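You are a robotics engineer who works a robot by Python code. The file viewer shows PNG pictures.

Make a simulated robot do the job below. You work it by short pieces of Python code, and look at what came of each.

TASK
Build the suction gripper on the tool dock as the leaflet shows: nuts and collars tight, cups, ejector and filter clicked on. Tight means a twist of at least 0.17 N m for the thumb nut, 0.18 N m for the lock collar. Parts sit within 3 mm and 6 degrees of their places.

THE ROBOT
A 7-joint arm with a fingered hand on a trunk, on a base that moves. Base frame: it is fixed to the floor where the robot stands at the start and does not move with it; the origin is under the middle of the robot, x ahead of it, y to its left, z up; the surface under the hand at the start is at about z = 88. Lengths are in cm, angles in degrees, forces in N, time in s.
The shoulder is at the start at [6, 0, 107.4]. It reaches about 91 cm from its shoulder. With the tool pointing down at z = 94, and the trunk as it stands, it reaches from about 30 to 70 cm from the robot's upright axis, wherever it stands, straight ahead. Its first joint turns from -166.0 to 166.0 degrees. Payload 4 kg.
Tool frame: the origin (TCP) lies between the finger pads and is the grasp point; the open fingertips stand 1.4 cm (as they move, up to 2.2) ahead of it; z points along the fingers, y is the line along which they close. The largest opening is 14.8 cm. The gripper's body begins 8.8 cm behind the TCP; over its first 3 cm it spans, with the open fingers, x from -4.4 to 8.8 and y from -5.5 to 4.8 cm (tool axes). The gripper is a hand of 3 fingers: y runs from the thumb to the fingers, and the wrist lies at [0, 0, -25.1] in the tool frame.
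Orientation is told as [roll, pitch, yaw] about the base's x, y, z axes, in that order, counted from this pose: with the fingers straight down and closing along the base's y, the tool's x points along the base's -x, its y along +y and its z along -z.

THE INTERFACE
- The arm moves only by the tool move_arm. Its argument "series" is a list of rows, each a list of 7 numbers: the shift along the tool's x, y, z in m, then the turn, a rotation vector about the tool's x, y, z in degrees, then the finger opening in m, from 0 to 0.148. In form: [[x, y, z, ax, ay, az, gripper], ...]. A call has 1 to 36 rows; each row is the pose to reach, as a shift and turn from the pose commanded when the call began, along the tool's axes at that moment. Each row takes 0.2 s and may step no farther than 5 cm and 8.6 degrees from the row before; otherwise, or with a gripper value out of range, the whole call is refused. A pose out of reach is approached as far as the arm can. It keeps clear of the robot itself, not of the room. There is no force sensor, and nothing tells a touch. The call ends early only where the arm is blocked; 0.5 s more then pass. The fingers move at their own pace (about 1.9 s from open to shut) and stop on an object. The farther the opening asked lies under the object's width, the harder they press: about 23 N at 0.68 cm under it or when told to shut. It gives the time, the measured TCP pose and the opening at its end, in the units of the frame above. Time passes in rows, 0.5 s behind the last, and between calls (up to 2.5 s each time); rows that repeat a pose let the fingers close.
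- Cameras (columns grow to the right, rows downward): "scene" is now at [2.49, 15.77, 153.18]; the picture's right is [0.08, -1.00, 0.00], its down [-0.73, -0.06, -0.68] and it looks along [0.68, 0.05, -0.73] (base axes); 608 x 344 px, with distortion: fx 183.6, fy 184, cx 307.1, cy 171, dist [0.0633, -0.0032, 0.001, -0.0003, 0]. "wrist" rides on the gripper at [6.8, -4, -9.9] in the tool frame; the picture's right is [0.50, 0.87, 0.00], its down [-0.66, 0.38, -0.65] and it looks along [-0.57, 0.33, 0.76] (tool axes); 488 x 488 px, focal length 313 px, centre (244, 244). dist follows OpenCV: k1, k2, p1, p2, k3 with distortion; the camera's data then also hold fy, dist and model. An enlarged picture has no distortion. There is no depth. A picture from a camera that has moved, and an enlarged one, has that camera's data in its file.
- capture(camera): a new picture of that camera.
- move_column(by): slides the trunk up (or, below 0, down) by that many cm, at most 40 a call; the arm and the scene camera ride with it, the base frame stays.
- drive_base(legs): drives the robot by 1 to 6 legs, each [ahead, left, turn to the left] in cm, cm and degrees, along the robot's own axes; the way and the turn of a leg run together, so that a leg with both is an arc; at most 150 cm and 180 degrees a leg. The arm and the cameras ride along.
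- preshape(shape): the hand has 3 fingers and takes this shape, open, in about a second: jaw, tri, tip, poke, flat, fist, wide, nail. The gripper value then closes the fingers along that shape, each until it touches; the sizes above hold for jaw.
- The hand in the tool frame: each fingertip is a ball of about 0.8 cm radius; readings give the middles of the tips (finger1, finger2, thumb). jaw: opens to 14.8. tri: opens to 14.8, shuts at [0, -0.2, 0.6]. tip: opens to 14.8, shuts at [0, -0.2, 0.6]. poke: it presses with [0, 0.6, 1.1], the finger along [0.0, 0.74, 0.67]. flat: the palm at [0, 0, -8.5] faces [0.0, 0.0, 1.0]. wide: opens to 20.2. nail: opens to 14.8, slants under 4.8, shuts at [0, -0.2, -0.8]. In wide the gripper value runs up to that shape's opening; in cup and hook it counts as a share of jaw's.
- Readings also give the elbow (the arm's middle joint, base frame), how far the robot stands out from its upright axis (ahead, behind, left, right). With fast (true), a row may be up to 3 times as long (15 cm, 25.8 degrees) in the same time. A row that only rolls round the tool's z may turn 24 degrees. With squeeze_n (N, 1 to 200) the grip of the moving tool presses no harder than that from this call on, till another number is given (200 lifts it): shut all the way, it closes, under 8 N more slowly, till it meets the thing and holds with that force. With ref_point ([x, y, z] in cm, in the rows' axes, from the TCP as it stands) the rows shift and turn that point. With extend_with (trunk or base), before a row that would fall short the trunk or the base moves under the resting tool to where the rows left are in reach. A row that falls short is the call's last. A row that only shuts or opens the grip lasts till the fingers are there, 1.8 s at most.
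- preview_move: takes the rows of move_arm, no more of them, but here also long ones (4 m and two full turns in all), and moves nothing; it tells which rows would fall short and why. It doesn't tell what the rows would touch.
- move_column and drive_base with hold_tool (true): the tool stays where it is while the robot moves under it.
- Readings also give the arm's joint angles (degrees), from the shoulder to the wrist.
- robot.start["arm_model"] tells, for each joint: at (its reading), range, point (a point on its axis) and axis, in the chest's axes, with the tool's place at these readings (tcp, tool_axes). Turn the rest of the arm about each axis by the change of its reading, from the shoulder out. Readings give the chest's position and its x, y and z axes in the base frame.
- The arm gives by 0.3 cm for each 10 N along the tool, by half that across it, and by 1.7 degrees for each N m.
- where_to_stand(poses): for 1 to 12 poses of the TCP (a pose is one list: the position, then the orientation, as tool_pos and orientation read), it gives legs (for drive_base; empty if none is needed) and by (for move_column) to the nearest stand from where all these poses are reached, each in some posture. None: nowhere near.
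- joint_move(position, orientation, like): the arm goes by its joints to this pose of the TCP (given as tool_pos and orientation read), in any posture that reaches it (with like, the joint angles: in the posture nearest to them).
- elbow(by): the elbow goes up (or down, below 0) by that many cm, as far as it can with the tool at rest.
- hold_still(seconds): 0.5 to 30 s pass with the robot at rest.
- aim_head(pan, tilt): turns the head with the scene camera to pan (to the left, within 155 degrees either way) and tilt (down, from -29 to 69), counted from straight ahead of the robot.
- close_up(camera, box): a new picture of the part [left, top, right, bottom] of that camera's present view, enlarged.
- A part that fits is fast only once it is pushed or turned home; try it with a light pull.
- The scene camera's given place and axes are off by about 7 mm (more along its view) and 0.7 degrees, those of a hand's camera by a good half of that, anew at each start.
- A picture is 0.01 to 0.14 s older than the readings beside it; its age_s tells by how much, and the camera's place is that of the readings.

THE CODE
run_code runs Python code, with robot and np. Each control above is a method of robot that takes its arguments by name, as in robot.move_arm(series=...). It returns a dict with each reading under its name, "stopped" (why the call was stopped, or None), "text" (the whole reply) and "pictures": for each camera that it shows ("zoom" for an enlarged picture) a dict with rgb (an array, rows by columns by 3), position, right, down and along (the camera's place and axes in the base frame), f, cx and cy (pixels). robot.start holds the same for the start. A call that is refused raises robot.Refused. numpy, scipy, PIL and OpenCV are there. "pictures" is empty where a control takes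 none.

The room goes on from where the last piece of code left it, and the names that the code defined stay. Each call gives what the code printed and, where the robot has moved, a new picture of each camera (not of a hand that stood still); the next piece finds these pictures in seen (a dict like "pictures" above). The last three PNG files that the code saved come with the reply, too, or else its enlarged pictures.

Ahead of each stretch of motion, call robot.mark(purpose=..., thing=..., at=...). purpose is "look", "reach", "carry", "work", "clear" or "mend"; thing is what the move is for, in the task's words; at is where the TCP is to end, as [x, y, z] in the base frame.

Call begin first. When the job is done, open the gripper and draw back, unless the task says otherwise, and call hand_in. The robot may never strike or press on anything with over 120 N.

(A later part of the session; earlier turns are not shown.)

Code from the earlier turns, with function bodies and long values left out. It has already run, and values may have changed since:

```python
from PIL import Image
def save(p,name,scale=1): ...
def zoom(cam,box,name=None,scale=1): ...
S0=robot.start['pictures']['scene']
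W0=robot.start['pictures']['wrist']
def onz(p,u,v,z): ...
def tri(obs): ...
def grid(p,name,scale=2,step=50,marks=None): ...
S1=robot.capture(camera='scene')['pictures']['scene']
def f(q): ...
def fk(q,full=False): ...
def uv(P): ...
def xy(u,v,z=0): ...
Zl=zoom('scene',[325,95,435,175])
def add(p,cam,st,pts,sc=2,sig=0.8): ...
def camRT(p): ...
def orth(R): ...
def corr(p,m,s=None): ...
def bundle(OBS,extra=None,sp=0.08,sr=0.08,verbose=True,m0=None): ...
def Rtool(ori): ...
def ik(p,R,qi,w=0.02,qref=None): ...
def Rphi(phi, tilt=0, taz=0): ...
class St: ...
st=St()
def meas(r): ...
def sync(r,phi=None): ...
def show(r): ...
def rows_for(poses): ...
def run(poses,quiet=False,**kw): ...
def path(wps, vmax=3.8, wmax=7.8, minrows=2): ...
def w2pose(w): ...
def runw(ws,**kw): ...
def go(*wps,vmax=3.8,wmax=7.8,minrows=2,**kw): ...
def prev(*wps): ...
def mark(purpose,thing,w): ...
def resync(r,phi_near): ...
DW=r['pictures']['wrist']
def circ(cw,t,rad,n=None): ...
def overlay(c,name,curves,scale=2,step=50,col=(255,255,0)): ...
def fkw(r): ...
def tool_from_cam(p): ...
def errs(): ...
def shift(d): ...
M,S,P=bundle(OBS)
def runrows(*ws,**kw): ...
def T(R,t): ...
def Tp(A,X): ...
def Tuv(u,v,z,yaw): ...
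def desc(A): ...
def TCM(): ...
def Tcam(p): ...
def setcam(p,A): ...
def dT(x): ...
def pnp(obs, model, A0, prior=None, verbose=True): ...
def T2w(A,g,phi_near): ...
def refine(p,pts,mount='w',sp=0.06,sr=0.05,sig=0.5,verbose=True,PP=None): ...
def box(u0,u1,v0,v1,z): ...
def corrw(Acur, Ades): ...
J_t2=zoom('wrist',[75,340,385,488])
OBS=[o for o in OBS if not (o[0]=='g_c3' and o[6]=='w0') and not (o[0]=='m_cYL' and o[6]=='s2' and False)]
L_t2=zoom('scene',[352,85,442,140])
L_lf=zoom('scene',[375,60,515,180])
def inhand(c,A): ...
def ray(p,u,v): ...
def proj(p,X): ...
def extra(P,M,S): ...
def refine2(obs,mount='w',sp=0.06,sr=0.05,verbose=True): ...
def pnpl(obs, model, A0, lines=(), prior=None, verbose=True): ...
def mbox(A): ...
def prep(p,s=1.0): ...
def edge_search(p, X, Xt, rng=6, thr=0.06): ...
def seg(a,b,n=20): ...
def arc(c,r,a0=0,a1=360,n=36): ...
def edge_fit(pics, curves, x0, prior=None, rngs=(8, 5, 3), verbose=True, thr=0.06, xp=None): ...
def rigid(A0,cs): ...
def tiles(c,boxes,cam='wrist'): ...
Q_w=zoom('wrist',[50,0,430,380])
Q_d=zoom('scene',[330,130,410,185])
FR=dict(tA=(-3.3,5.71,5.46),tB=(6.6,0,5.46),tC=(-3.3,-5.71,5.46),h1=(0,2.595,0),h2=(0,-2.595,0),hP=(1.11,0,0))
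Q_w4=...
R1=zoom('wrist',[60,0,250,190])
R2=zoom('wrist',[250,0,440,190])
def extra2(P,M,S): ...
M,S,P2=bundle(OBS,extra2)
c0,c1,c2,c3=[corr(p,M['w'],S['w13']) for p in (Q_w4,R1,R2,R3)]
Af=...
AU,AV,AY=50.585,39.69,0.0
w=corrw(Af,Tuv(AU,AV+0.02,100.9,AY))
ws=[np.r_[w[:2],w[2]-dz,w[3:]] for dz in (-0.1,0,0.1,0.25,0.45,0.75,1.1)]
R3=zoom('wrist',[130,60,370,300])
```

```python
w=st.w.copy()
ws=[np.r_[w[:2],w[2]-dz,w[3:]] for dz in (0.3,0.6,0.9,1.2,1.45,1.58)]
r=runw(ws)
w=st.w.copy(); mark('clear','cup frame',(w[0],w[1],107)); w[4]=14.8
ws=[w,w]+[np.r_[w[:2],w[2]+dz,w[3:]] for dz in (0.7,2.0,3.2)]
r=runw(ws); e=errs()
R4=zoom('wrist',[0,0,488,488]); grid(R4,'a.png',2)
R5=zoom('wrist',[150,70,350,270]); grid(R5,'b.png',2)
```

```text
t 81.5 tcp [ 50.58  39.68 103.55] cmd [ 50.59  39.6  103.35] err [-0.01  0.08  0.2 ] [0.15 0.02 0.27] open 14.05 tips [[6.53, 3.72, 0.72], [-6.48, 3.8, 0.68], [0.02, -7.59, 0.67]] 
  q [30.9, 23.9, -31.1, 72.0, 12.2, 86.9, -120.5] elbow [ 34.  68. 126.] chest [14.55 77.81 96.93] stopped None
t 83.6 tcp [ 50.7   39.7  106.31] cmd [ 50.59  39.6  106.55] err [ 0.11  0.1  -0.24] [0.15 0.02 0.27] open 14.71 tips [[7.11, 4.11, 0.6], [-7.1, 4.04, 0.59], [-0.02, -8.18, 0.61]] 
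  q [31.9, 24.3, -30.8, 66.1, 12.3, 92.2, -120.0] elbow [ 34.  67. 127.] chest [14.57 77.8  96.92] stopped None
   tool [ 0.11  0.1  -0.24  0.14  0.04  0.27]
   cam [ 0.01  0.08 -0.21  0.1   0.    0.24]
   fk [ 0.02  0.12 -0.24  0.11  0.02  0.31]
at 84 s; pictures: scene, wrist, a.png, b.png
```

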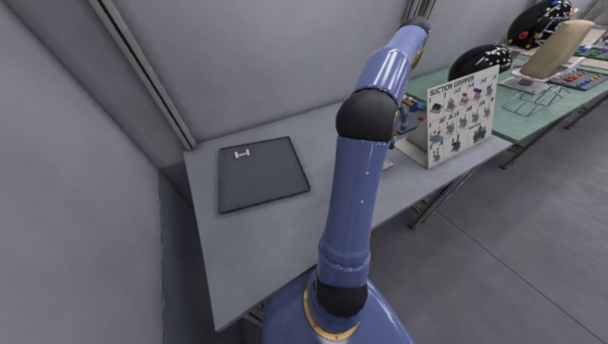

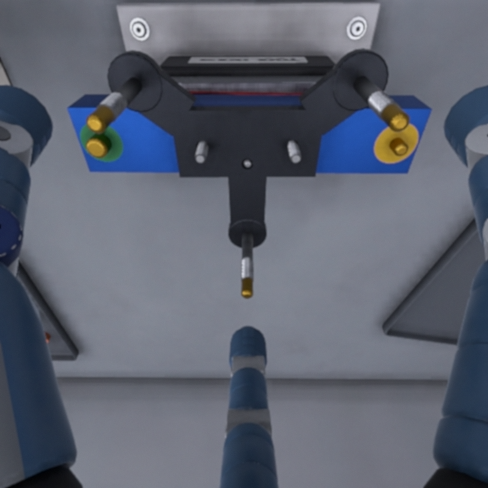

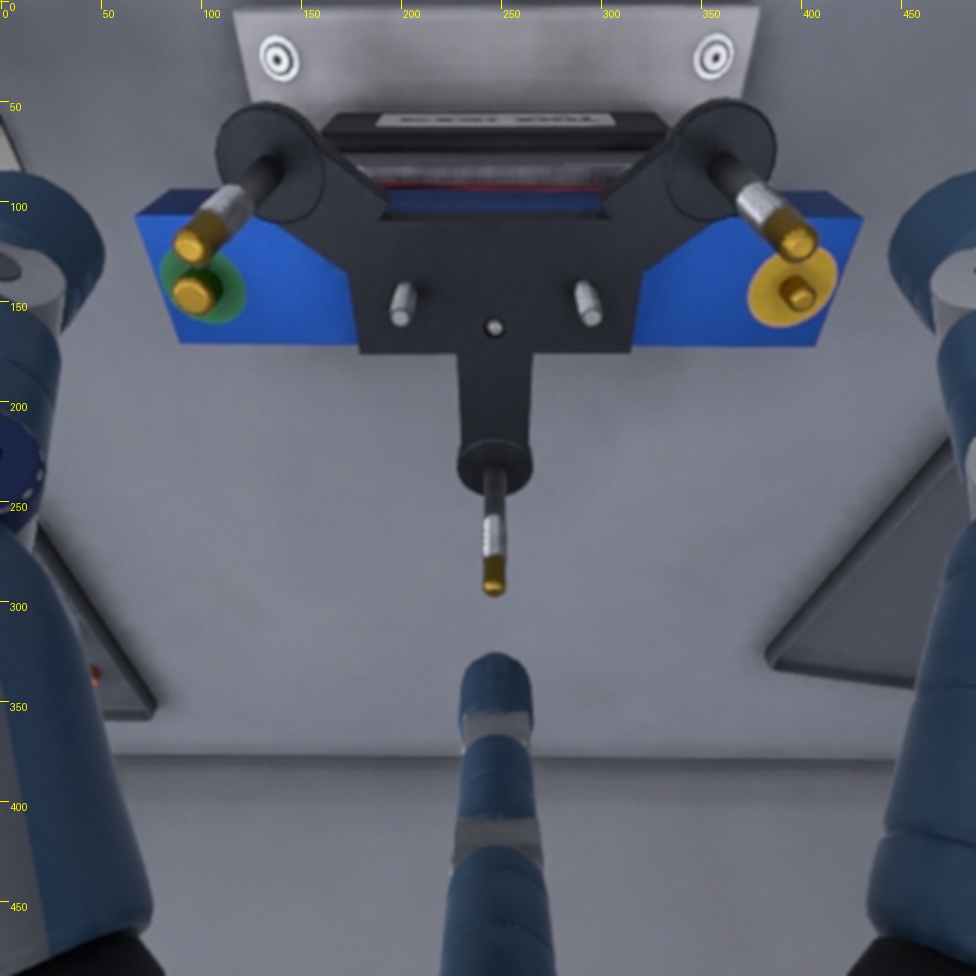

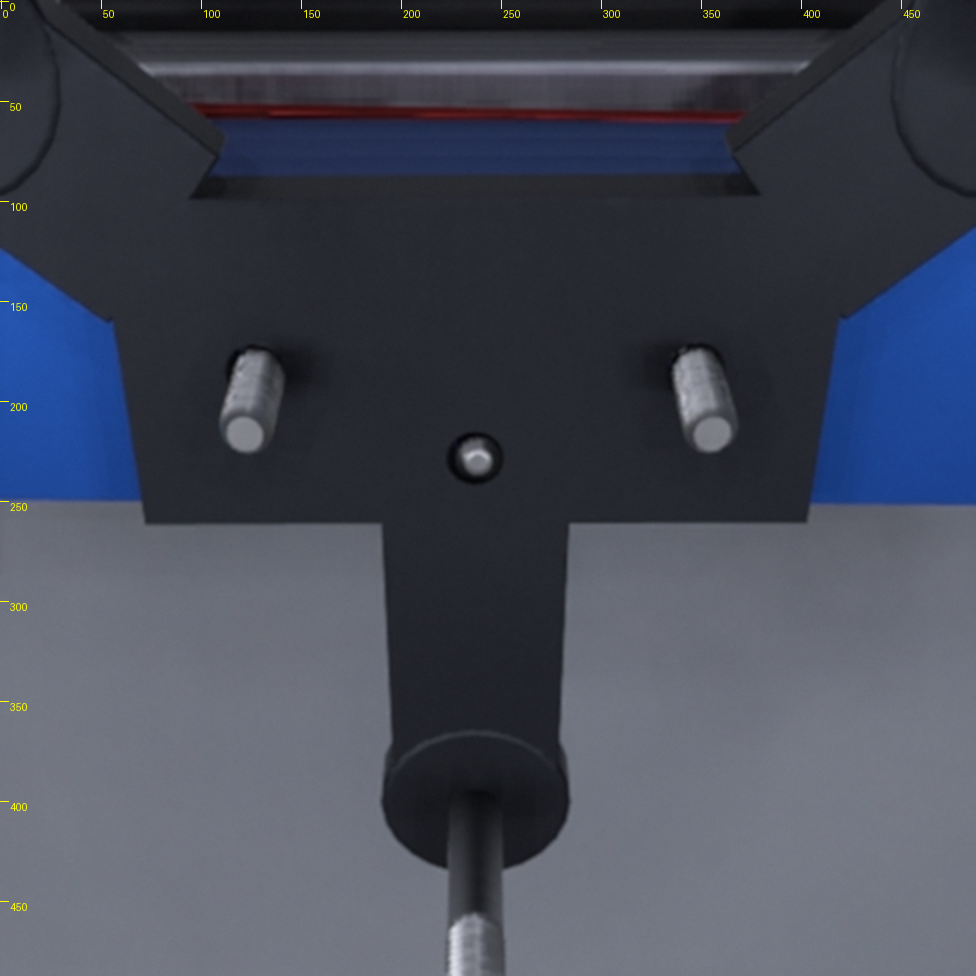

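```python
add(R4,'w','w14',dict(d_sFR=(277,59),d_sFL=(716,57),b_cGL=(134,215),b_cGR=(180,342),b_cYL=(864,218),b_cYR=(815,346),b_nG=(191,296),b_nY=(801,297)))
M,S,P2=bundle(OBS,extra2); P.update(P2); print(S['w14'].round(2))
c4,c5=[corr(p,M['w'],S['w14']) for p in (R4,R5)]
AFR=pnpl([(c4,dict(tC=(189,247),tA=(797,244),tB=(494,590))),(c5,dict(hP=(475,458)))],FR,Tuv(AU,AV,98.37,0),prior=[1,1,.05,.2,.2,5]); print(desc(AFR))
print('studs',uv(onz(c5,245/2-.5,434/2-.5,99.99)).round(2),uv(onz(c5,712/2-.5,434/2-.5,99.99)).round(2))
cl=corr(L_t2,M['s'],S['s7']); cj=corr(J_t2,M['w'],S['w6'])
prt=dict(ring1=((246,277),(1009,1014)),ring2=((592,488),(524,890)),ring3=((580,133),None),nut1=((351,240),(904,1062)),nut2=((481,255),None),slv1=((326,304),(911,1020)),slv2=((483,420),None),slv3=(None,(140,1101)),col1=((912,414),(282,1016)),col2=((448,158),(833,1136)),col3=((572,190),None),ejec=((538,172),None),filt=((773,177),(517,1202)),cup1=((709,335),(486,1074)),cup2=((640,232),None),cup3=((925,255),(348,1159)))
for n,(a,b) in prt.items():
    if a and b:
        X,e=tri([(cl,a[0]/2-.5,a[1]/2-.5),(cj,b[0]/2.5-.5,b[1]/2.5-.5)]); print(n,uv(X).round(2),round(e[0],2))
H=dict(ring=89.55,nut=89.7,slv=91.2,col=89.65,eje=92.6,fil=93.4,cup=92.4)
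for n,(a,b) in prt.items():
    z=H.get(n[:3],H.get(n[:4]))
    print(n,uv(onz(cl,a[0]/2-.5,a[1]/2-.5,z)).round(1) if a else None,uv(onz(cj,b[0]/2.5-.5,b[1]/2.5-.5,z)).round(1) if b else None)
for X,Y in [(108,240),(572,93),(664,600)]: print('tray',uv(onz(cl,X/2-.5,Y/2-.5,89.4)).round(1))
for X,Y in [(350,795),(1190,1022),(105,1075)]: print('tray',uv(onz(cj,X/2.5-.5,Y/2.5-.5,89.4)).round(1))
cf=corr(L_lf,M['s'],S['s7'])
for nm,X,Y in [('foot',404,601),('BL',667,790),('BR',1084,562),('prop',508,571)]: print(nm,uv(onz(cf,X/2.5-.5,Y/2.5-.5,88.6)).round(1))
c0=corr(S0,M['s'],S['s0'])
print('TL',[uv(x).round(1) if np.ndim(x)==1 and len(x)==3 else x for x in tri([(cf,652/2.5,218/2.5),(c0,332.3,138.8),(corr(W0,M['w'],S['w0']),362,470)])[:1]])
print('TR',uv(tri([(cf,1118/2.5,66/2.5),(c0,474.5,160.5),(corr(S1,M['s'],S['s1']),481,53.5)])[0]).round(1))
```

```text
rms 0.45 []
{'s': [-0.12, 0.25, -0.6, 0.07, 0.13, -0.15], 'w': [-0.11, -0.05, 0.53, 0.07, -0.36, -0.04]}
[ 0.02  0.05  0.02  0.02 -0.01 -0.  ]
  pnp res [1.2, 0.3, -0.2, -0.1, 0.0, -1.4, -0.7, -0.0, -0.0, -0.1, 1.6, 0.4, -0.3, 0.1]
pos [50.584 39.629 98.449] yaw 0.32 zaxis tilt(u,v) [-0.06 -0.08]
studs [50.63 37.09 99.99] [50.63 42.28 99.99]
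ring1 [85.78  7.48 89.34] 0.05
ring2 [65.05  7.62 89.55] 0.01
nut1 [85.93  0.69 89.36] 0.04
slv1 [80.34  8.17 90.72] 0.03
col1 [62.26 -9.03 89.48] 0.02
col2 [89.67 -9.62 89.41] 0.09
filt [ 76.09 -15.1   92.8 ] 0.03
cup1 [68.59 -2.3  91.99] 0.01
cup3 [ 68.41 -16.27  92.09] 0.04
ring1 [85.5  7.8 89.6] [85.3  7.9 89.6]
ring2 [65.1  7.6 89.6] [65.   7.6 89.6]
ring3 [ 88.2 -17.2  89.6] None
nut1 [85.5  1.3 89.7] [85.2  1.6 89.7]
nut2 [81.4 -3.  89.7] None
slv1 [79.8  8.9 91.2] [79.4  9.3 91.2]
slv2 [69.4 10.1 91.2] None
slv3 None [ 59.2 -17.   91.2]
col1 [62.1 -8.7 89.6] [62.1 -8.5 89.6]
col2 [89.4 -9.1 89.6] [89.  -8.8 89.6]
col3 [ 83.9 -11.9  89.6] None
ejec [82.2 -6.3 92.6] None
filt [ 75.4 -13.9  93.4] [ 74.8 -12.3  93.4]
cup1 [68.2 -1.6 92.4] [68.  -0.9 92.4]
cup2 [76.  -6.3 92.4] None
cup3 [ 68.1 -15.7  92.4] [ 67.9 -14.8  92.4]
tray [91.7 10.9 89.4]
tray [ 91.9 -20.8  89.4]
tray [58.2 11.1 89.4]
tray [57.9 10.5 89.4]
tray [91.7 10.8 89.4]
tray [ 58.1 -21.6  89.4]
foot [55.2 20.6 88.6]
BL [36.1 20.7 88.6]
BR [ 35.6 -21.6  88.6]
prop [54.  12.3 88.6]
TL [array([ 51. ,  20.3, 114.6])]
TR [ 50.6 -21.4 114.7]
at 84 s; pictures: none, as the robot has not moved
```

```python
c1=corr(S1,M['s'],S['s1']); cZl=corr(Zl,M['s'],S['s1']) if False else None
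G1=Image.fromarray(S1['rgb']).crop((400,20,608,200)).resize((1248,1080),Image.LANCZOS); G1.save('a.png')
G0=Image.fromarray(S0['rgb']).crop((400,120,608,330)).resize((1040,1050),Image.LANCZOS); G0.save('b.png')
U1=zoom('scene',[430,60,590,170]); grid(U1,'c.png',2.5)
```

```text
at 84 s; pictures: a.png, b.png, c.png
```

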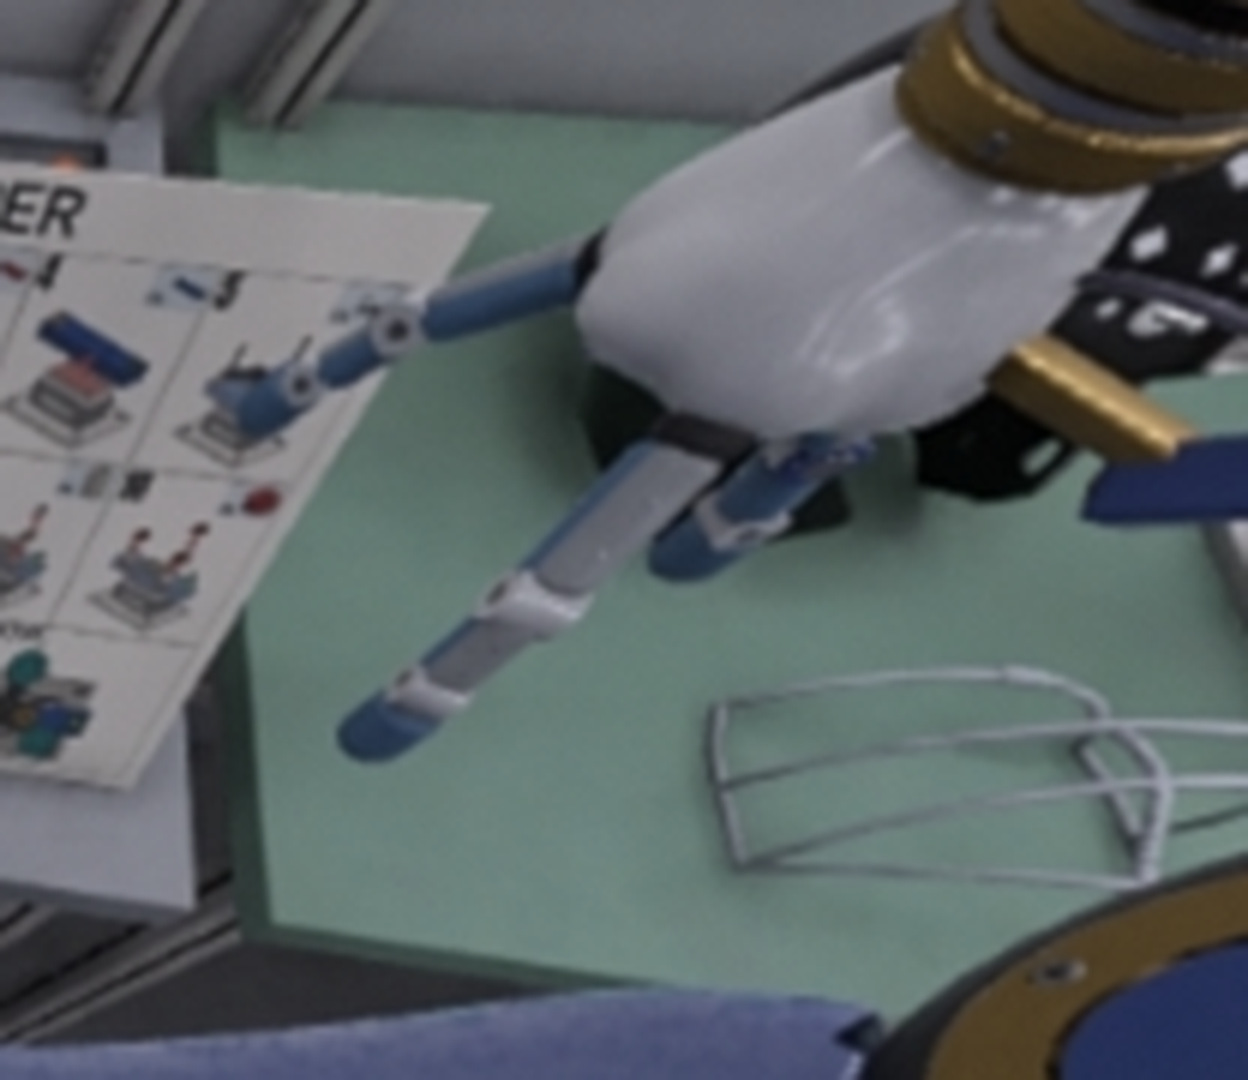

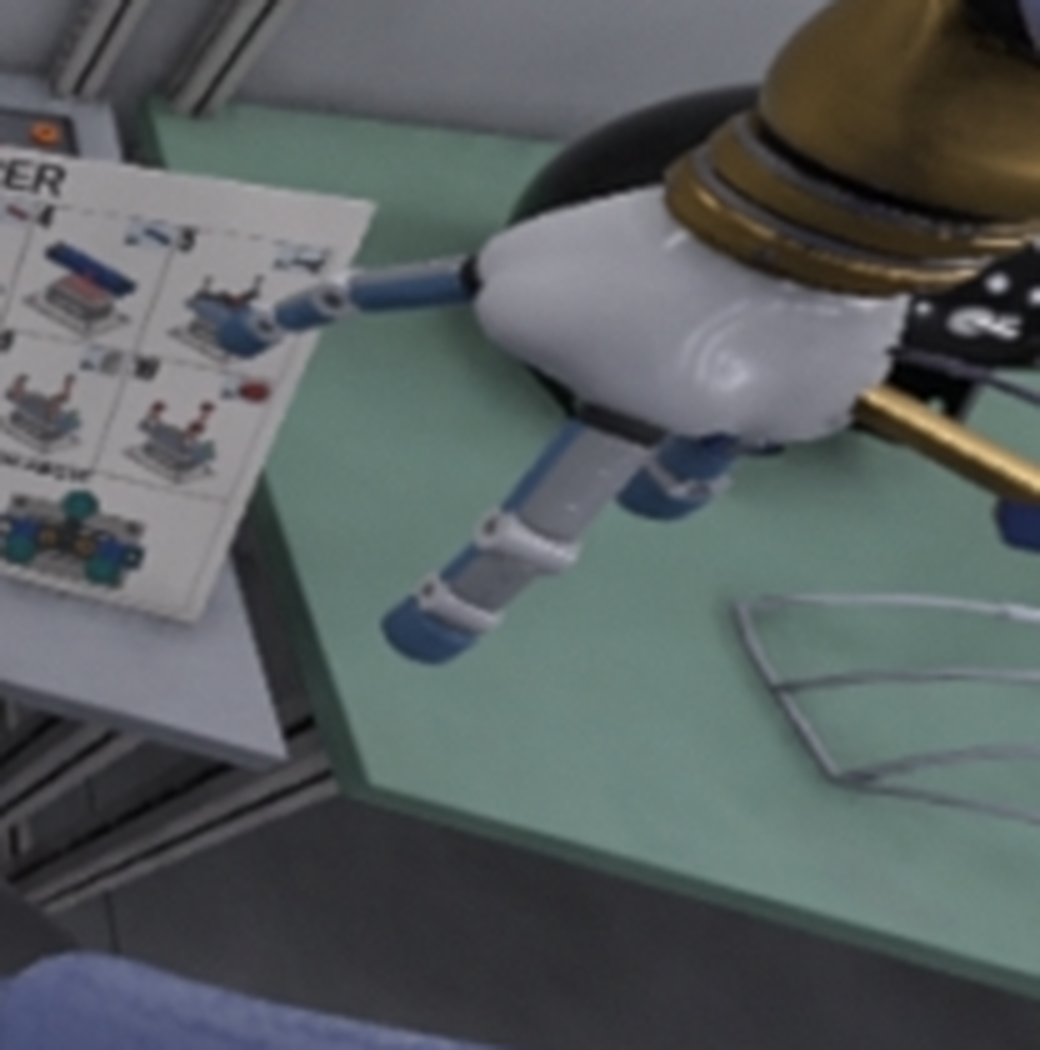

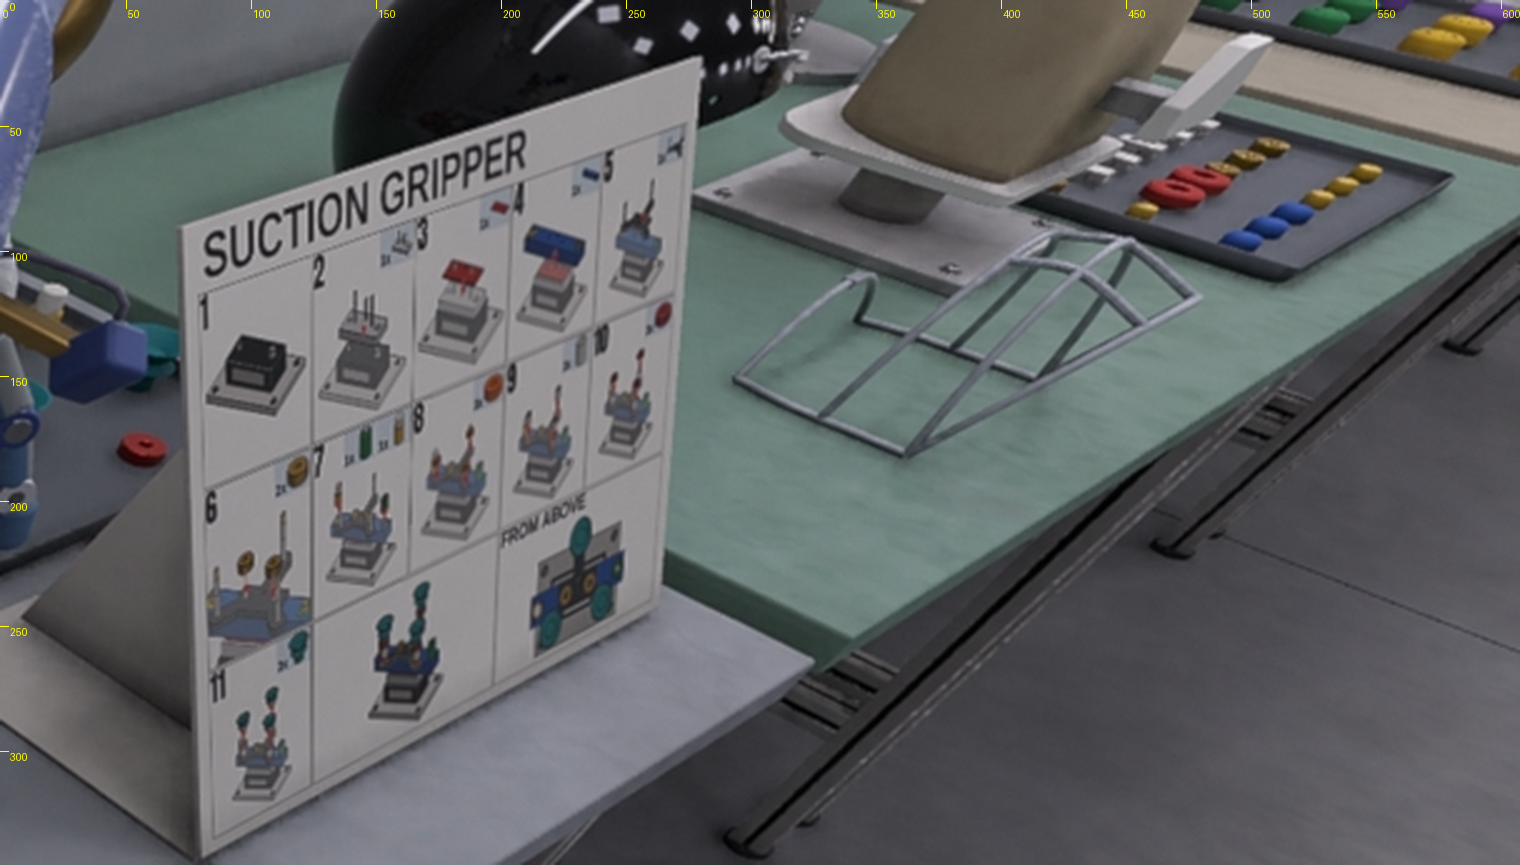

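```python
c0=corr(S0,M['s'],S['s0']); c1=corr(S1,M['s'],S['s1']); cu=corr(U1,M['s'],S['s9']); cf=corr(L_lf,M['s'],S['s7'])
for nm,a,b,c in [('greenFL',(372,783),(272,922),(853,638)),('ourFR',(288,755),(194,905),(815,661)),('cage1',(836,780),(740,866),(907,455)),('cage2',(738,602),(715,705),(735,380))]:
    X,e=tri([(c0,400+a[0]/5-.5,120+a[1]/5-.5),(c1,400+b[0]/6-.5,20+b[1]/6-.5),(cu,c[0]/2.5-.5,c[1]/2.5-.5)]); print(nm,uv(X).round(1),np.round(e,2))
for nm,(X,Y) in dict(greenBL=(218,98),helm=(585,410)).items(): print(nm,uv(onz(c1,400+X/6-.5,20+Y/6-.5,89)).round(1))
V1=zoom('scene',[395,120,465,180]); grid(V1,'a.png',2)
grid(Q_w4,'b.png',1)
W1=Image.fromarray(DW['rgb']).crop((60,400,260,488)).resize((1200,528),Image.LANCZOS); W1.save('c.png')
```

```text
greenFL [ 28.6 -29.3  88.1] [0.07 0.01 0.07]
ourFR [ 28.8 -25.   88.2] [0.12 0.09 0.21]
cage1 [ 36.4 -54.   88.7] [0.06 0.06 0.09]
cage2 [ 47.5 -55.   88.6] [0.16 0.04 0.14]
greenBL [ 98.3 -28.9  89. ]
helm [ 69.9 -50.9  89. ]
at 84 s; pictures: a.png, b.png, c.png
```

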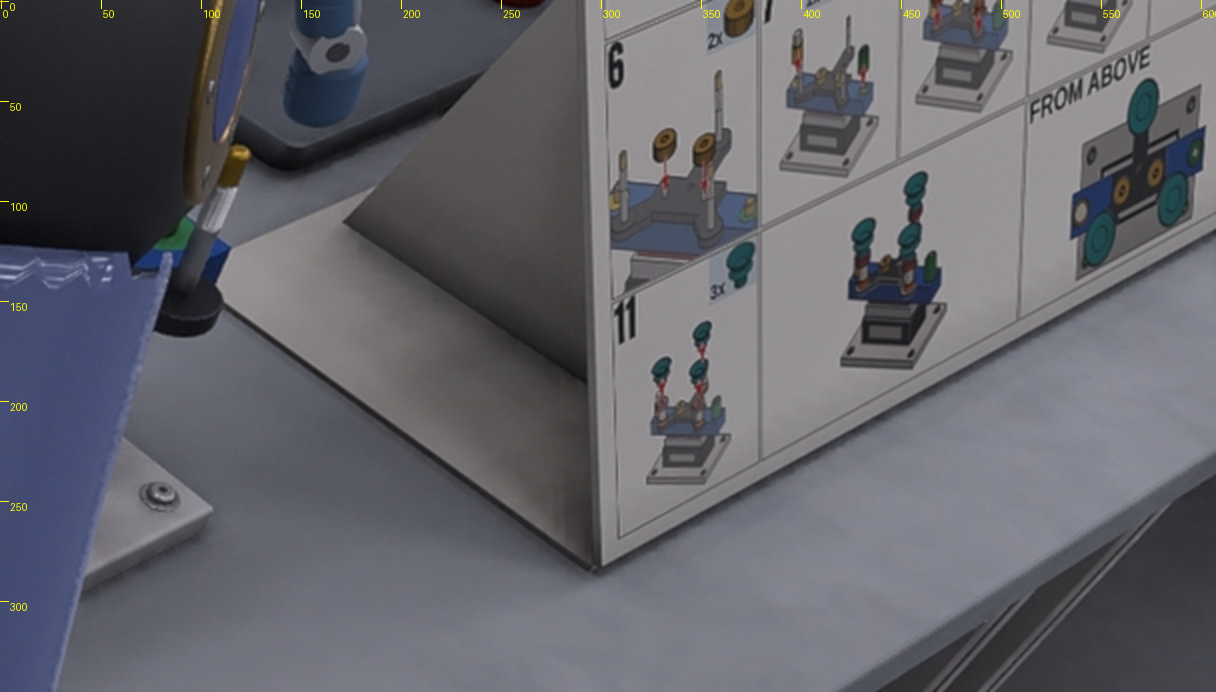

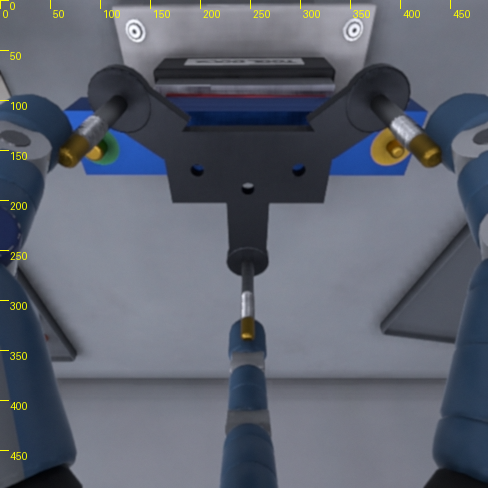

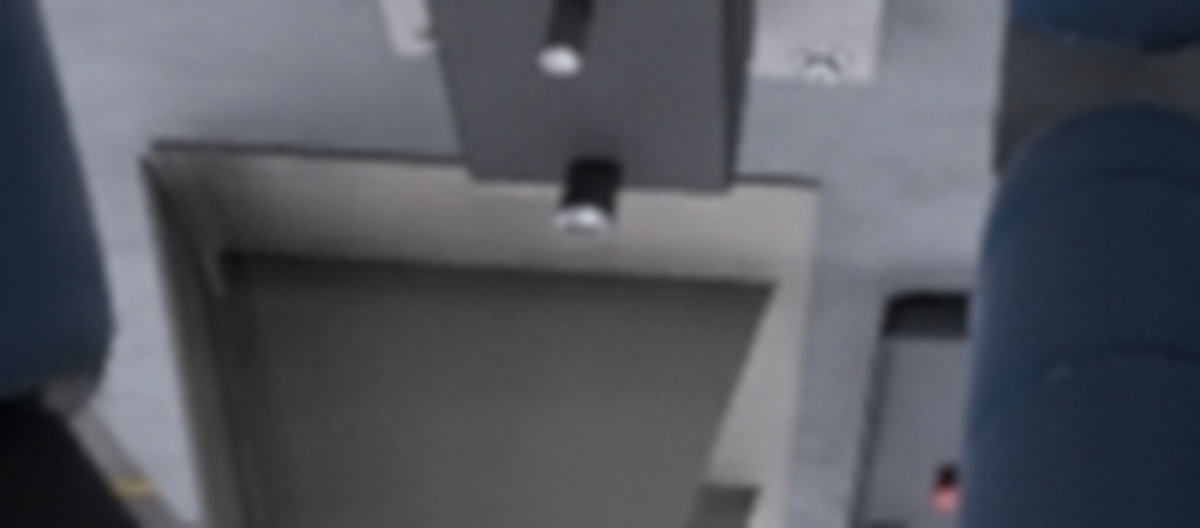

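```python
mark('reach','leaflet stand, to get at the small parts',(48.1,16,110))
w=st.w.copy(); w[2]=109.3; w[4]=9; w[5:]=0
r=go(w,quiet=True)
print(uv(r['robot x, y, heading'][:2]),r['robot x, y, heading'])
r=robot.drive_base(legs=[[-11.8,-55.0,0]],hold_tool=True); print(r['text']); print(uv(r['chest position']),uv(r['tool_pos']))
```

```text
[14.72398804 77.77280486] [28.07, 74.01, -10.3]
time: 96.8
tool_pos: [56.96, 30.74, 109.18]
orientation: [0.2, -0.2, -40.0]
opening: 9.01
shape: jaw
fingertips: [[4.58, 2.66, 0.62], [-4.56, 2.63, 0.53], [-0.02, -5.39, 0.6]]
joint angles: [-24.5, 16.7, -3.6, 69.3, 1.0, 93.8, -39.0]
elbow: [25.38, 24.51, 128.42]
trunk travel left (down, up): [-40.6, 18.4]
robot x, y, heading: [7.03, 22.58, -10.1]
stands out: [55.9, 33.2, 30.6, 29.8]
chest position: [6.72, 22.55, 96.99]
chest axes: [[0.9844, -0.176, -0.0001], [0.176, 0.9844, 0.0], [0.0, 0.0, 1.0]]
head pan, tilt: [-30.0, 46.9]
[ 2.68174272 23.37667975 96.99      ] [ 50.72163561  40.20826881 109.18      ]
at 97 s; pictures: scene, wrist
```

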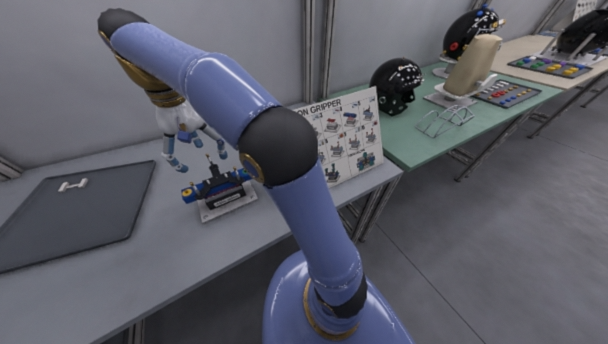

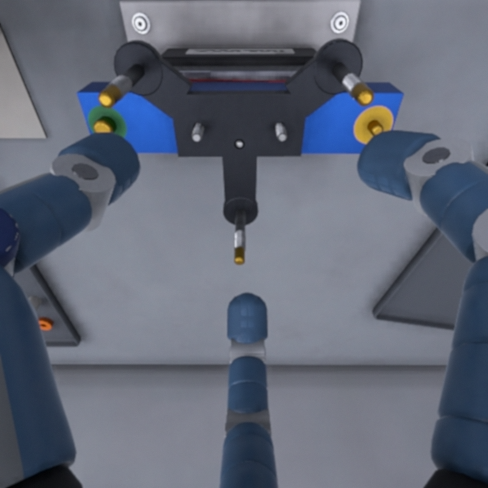

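```python
resync(r,-30); st.w[4]=9; e=errs()
X1=zoom('scene',[250,225,370,300]); grid(X1,'a.png',2)
cx=corr(X1,M['s'])
X2=zoom('wrist',[0,0,488,488])
(c,)=refine2([(X2,dict(d_sFR=(280,47),d_sFL=(680,45),b_cGL=(155,184),b_cYL=(809,187),b_cYR=(779,306)),0.7)],sp=0.5,sr=0.3)
grid(X2,'b.png',2)
```

```text
tool [ 0.    0.    0.    0.07 -0.27  0.  ]
   cam [-0.03  0.01 -0.05  0.05 -0.22 -0.08]
   fk [-0.01 -0.04 -0.14  0.04 -0.22 -0.02]
  cam shift [ 0.083 -0.209 -0.171] [ 0.3   0.07 -0.06] res [ 0.2  0.5  2.3  0.1 -0.3  0.5  1.7 -1.3 -3.9  0.3]
at 97 s; pictures: a.png, b.png
```

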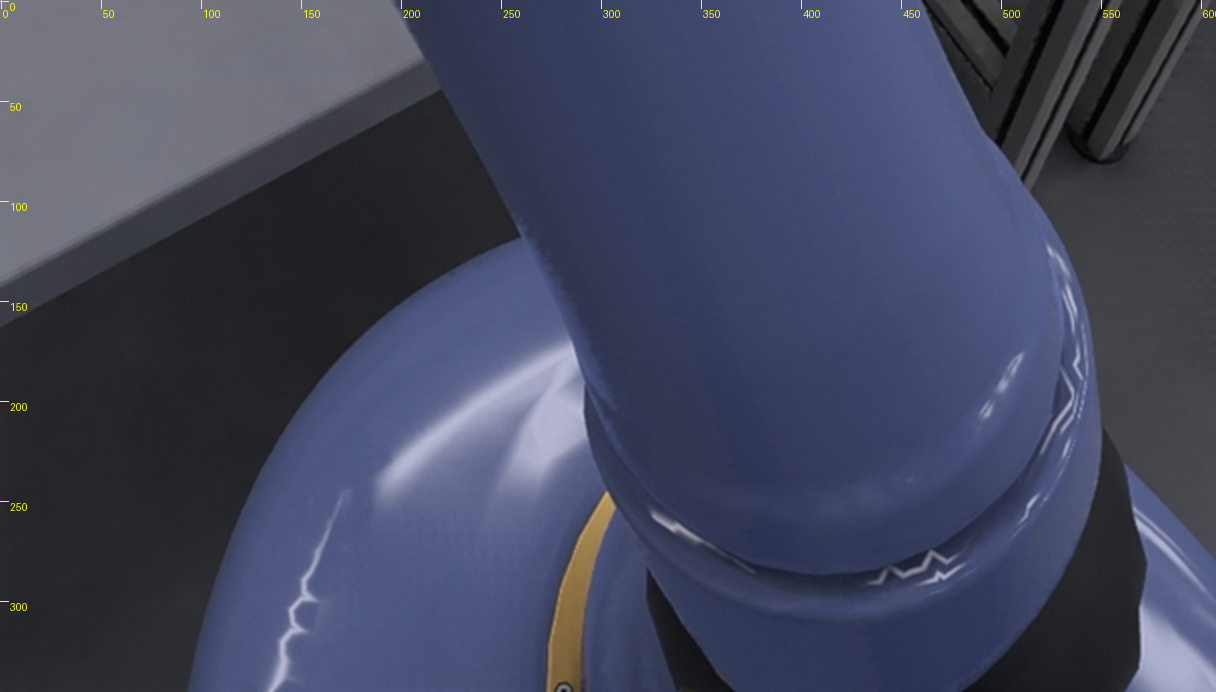

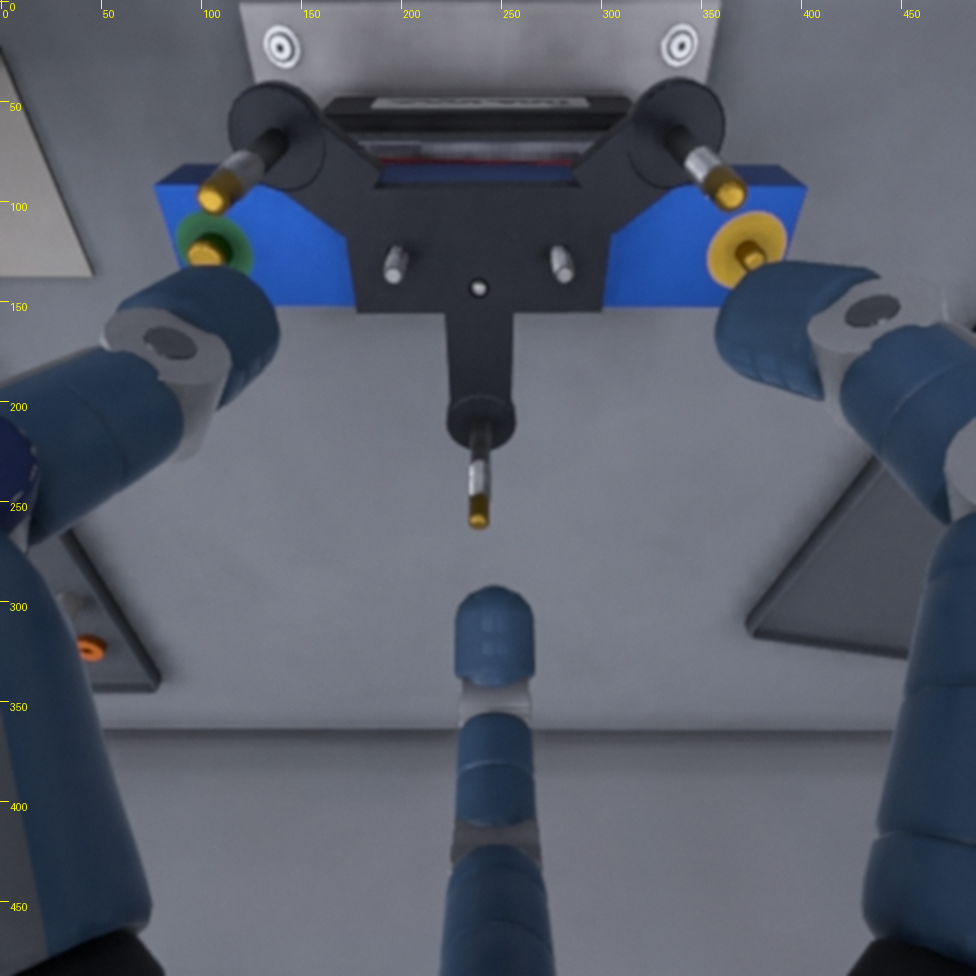

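```python
print('shelf',uv(onz(cx,260,118,76)).round(1),'edge',uv(onz(cx,212,30,88.3)).round(1))
dS=np.array([-0.492,0,-0.870]); nB=np.array([0.870,0,-0.492])
def leafR(al):
    z=-np.cos(np.radians(al))*np.array([0,1.,0])+np.sin(np.radians(al))*dS; x=np.cross(nB,z)
    return orth(np.array([xy(*x),xy(*nB),xy(*z)]).T)
RL=leafR(60); corner=np.array([51.0,20.3,114.6])
G=corner+5.0*dS+np.array([0,-4.2,0])+nB*(0.22+0.4); wG=T2w(T(RL,xy(*G)),5,-90); print(wG.round(2))
wP=T2w(T(RL,xy(*G)-10.5*RL[:,2]),5.5,-90); print(wP.round(2))
r=robot.move_column(by=10.4); show(r); resync(r,-30); st.w[4]=9
prev(wP); prev(wG); w=wG.copy(); w[1]-=30; prev(w)
```

```text
shelf [26.  23.9 76. ] edge [28.4 25.9 88.3]
[ 49.08  16.1  109.94 -81.93   5.   -26.65 -31.27]
[ 53.56  21.35 117.86 -81.93   5.5  -26.65 -31.27]
t 98.6 tcp [ 50.74  40.16 119.44] cmd [ 50.72  40.21 109.18] err [ 0.02 -0.05 10.26] [ 0.02 -0.28  0.  ] open 9.01 tips [[4.58, 2.66, 0.62], [-4.56, 2.63, 0.53], [-0.02, -5.39, 0.6]] 
  q [-24.5, 16.8, -3.6, 68.9, 1.0, 94.1, -38.9] elbow [ 21.  29. 138.] chest [  2.65  23.5  107.23] stopped None
10 would fall short: row 7, 8, 9, 10 (row 7: joint 6 at its end (1 is at the shoulder); short by 1.2 cm and 4.0 degrees; the last pose is in reach with the trunk moved by 5.0 cm; with extend_with the robot looks for a place from which the rows are in reach)
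fingertips at the last pose, as now bent (base frame): [[58.0, 15.2, 114.1], [58.8, 6.9, 118.2], [51.6, 12.3, 120.0]]
10 every row is in reach
fingertips at the last pose, as now bent (base frame): [[52.7, 10.8, 106.2], [53.5, 2.6, 110.2], [46.3, 7.9, 112.1]]
16 every row is in reach
fingertips at the last pose, as now bent (base frame): [[47.5, -18.7, 106.1], [48.2, -27.0, 110.2], [41.0, -21.6, 112.0]]
at 99 s; pictures: scene, wrist
```

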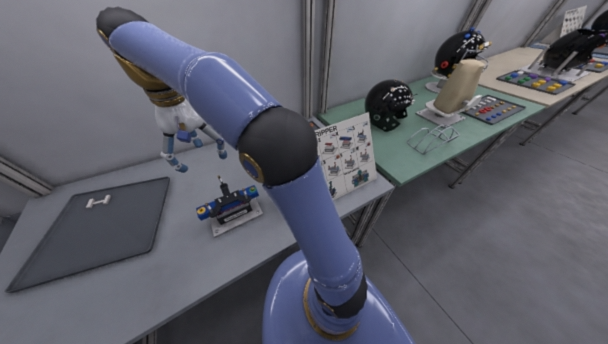

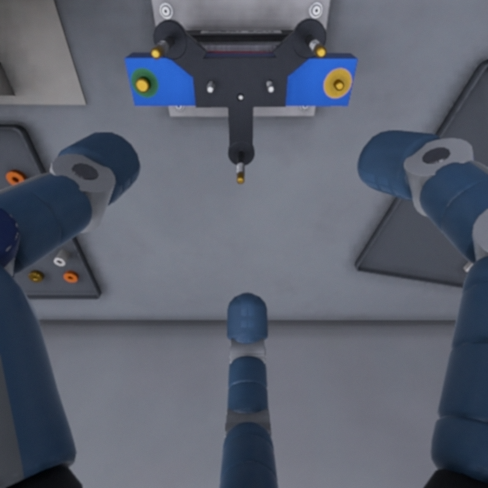

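```python
RL=leafR(50); wG=T2w(T(RL,xy(*G)),5,-90)
wP=T2w(T(RL,xy(*(G+np.array([0,9.0,0])-1.5*dS))),5.5,-90); print(wG.round(2),wP.round(2))
wM=(st.w+wP)/2; wM[2]+=1
prev(wM,wP); prev(wG); w=wG.copy(); w[1]-=30; prev(w)
r=go(wM,wP); e=errs()
Y1=zoom('wrist',[0,0,488,488]); grid(Y1,'a.png',2)
```

```text
[ 49.08  16.1  109.94 -79.05   5.   -24.37 -41.57] [ 49.82  25.1  111.25 -79.05   5.5  -24.37 -41.57]
10 every row is in reach
fingertips at the last pose, as now bent (base frame): [[54.7, 19.0, 107.0], [56.2, 11.6, 112.2], [48.6, 16.5, 113.4]]
10 every row is in reach
fingertips at the last pose, as now bent (base frame): [[52.4, 10.3, 105.6], [53.9, 2.9, 110.8], [46.3, 7.8, 112.1]]
16 every row is in reach
fingertips at the last pose, as now bent (base frame): [[47.1, -19.2, 105.6], [48.6, -26.7, 110.8], [41.0, -21.7, 112.1]]
t 101.0 tcp [ 49.66  25.29 111.2 ] cmd [ 49.82  25.1  111.25] err [-0.16  0.19 -0.05] [ 0.04 -0.03 -0.08] open 5.5 tips [[3.03, 1.82, 0.62], [-3.02, 1.8, 0.59], [0.02, -3.65, 0.66]] 
  q [-30.8, 34.2, -18.0, 72.9, -24.4, 108.3, 1.3] elbow [ 28.  34. 133.] chest [  2.67  23.52 107.24] stopped None
   tool [-0.16  0.19 -0.05  0.04 -0.02 -0.08]
   cam [-0.05  0.2   0.05 -0.07 -0.09 -0.11]
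   fk [-0.14  0.26 -0.04 -0.05 -0.13 -0.23]
at 101 s; pictures: scene, wrist, a.png
```

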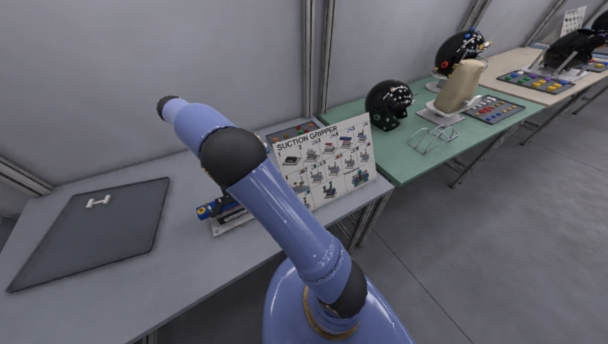

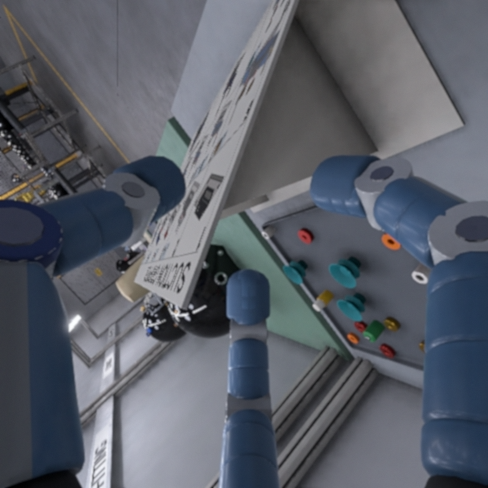

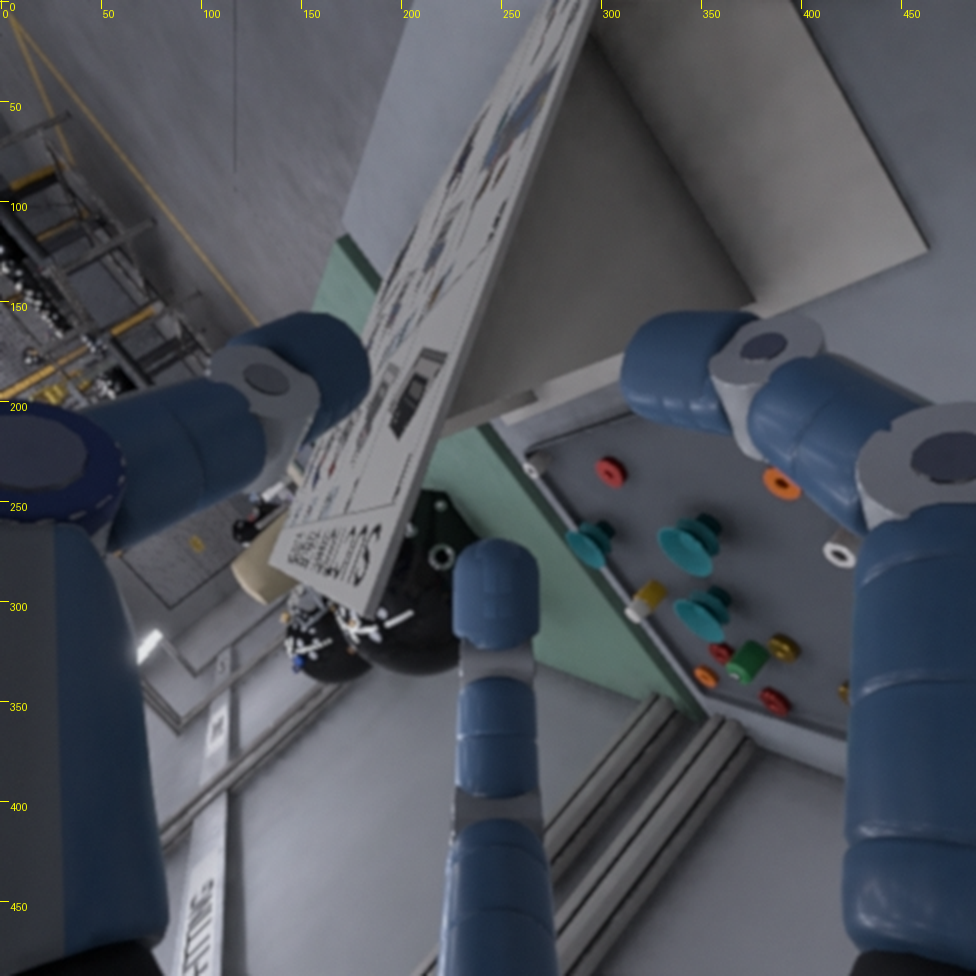

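```python
Y2=zoom('wrist',[125,190,255,320]); grid(Y2,'a.png',2)
Y3=zoom('wrist',[250,200,440,390]); grid(Y3,'b.png',2.5)
Y4=zoom('scene',[255,105,395,220]); grid(Y4,'c.png',2.5)
```

```text
at 101 s; pictures: a.png, b.png, c.png
```

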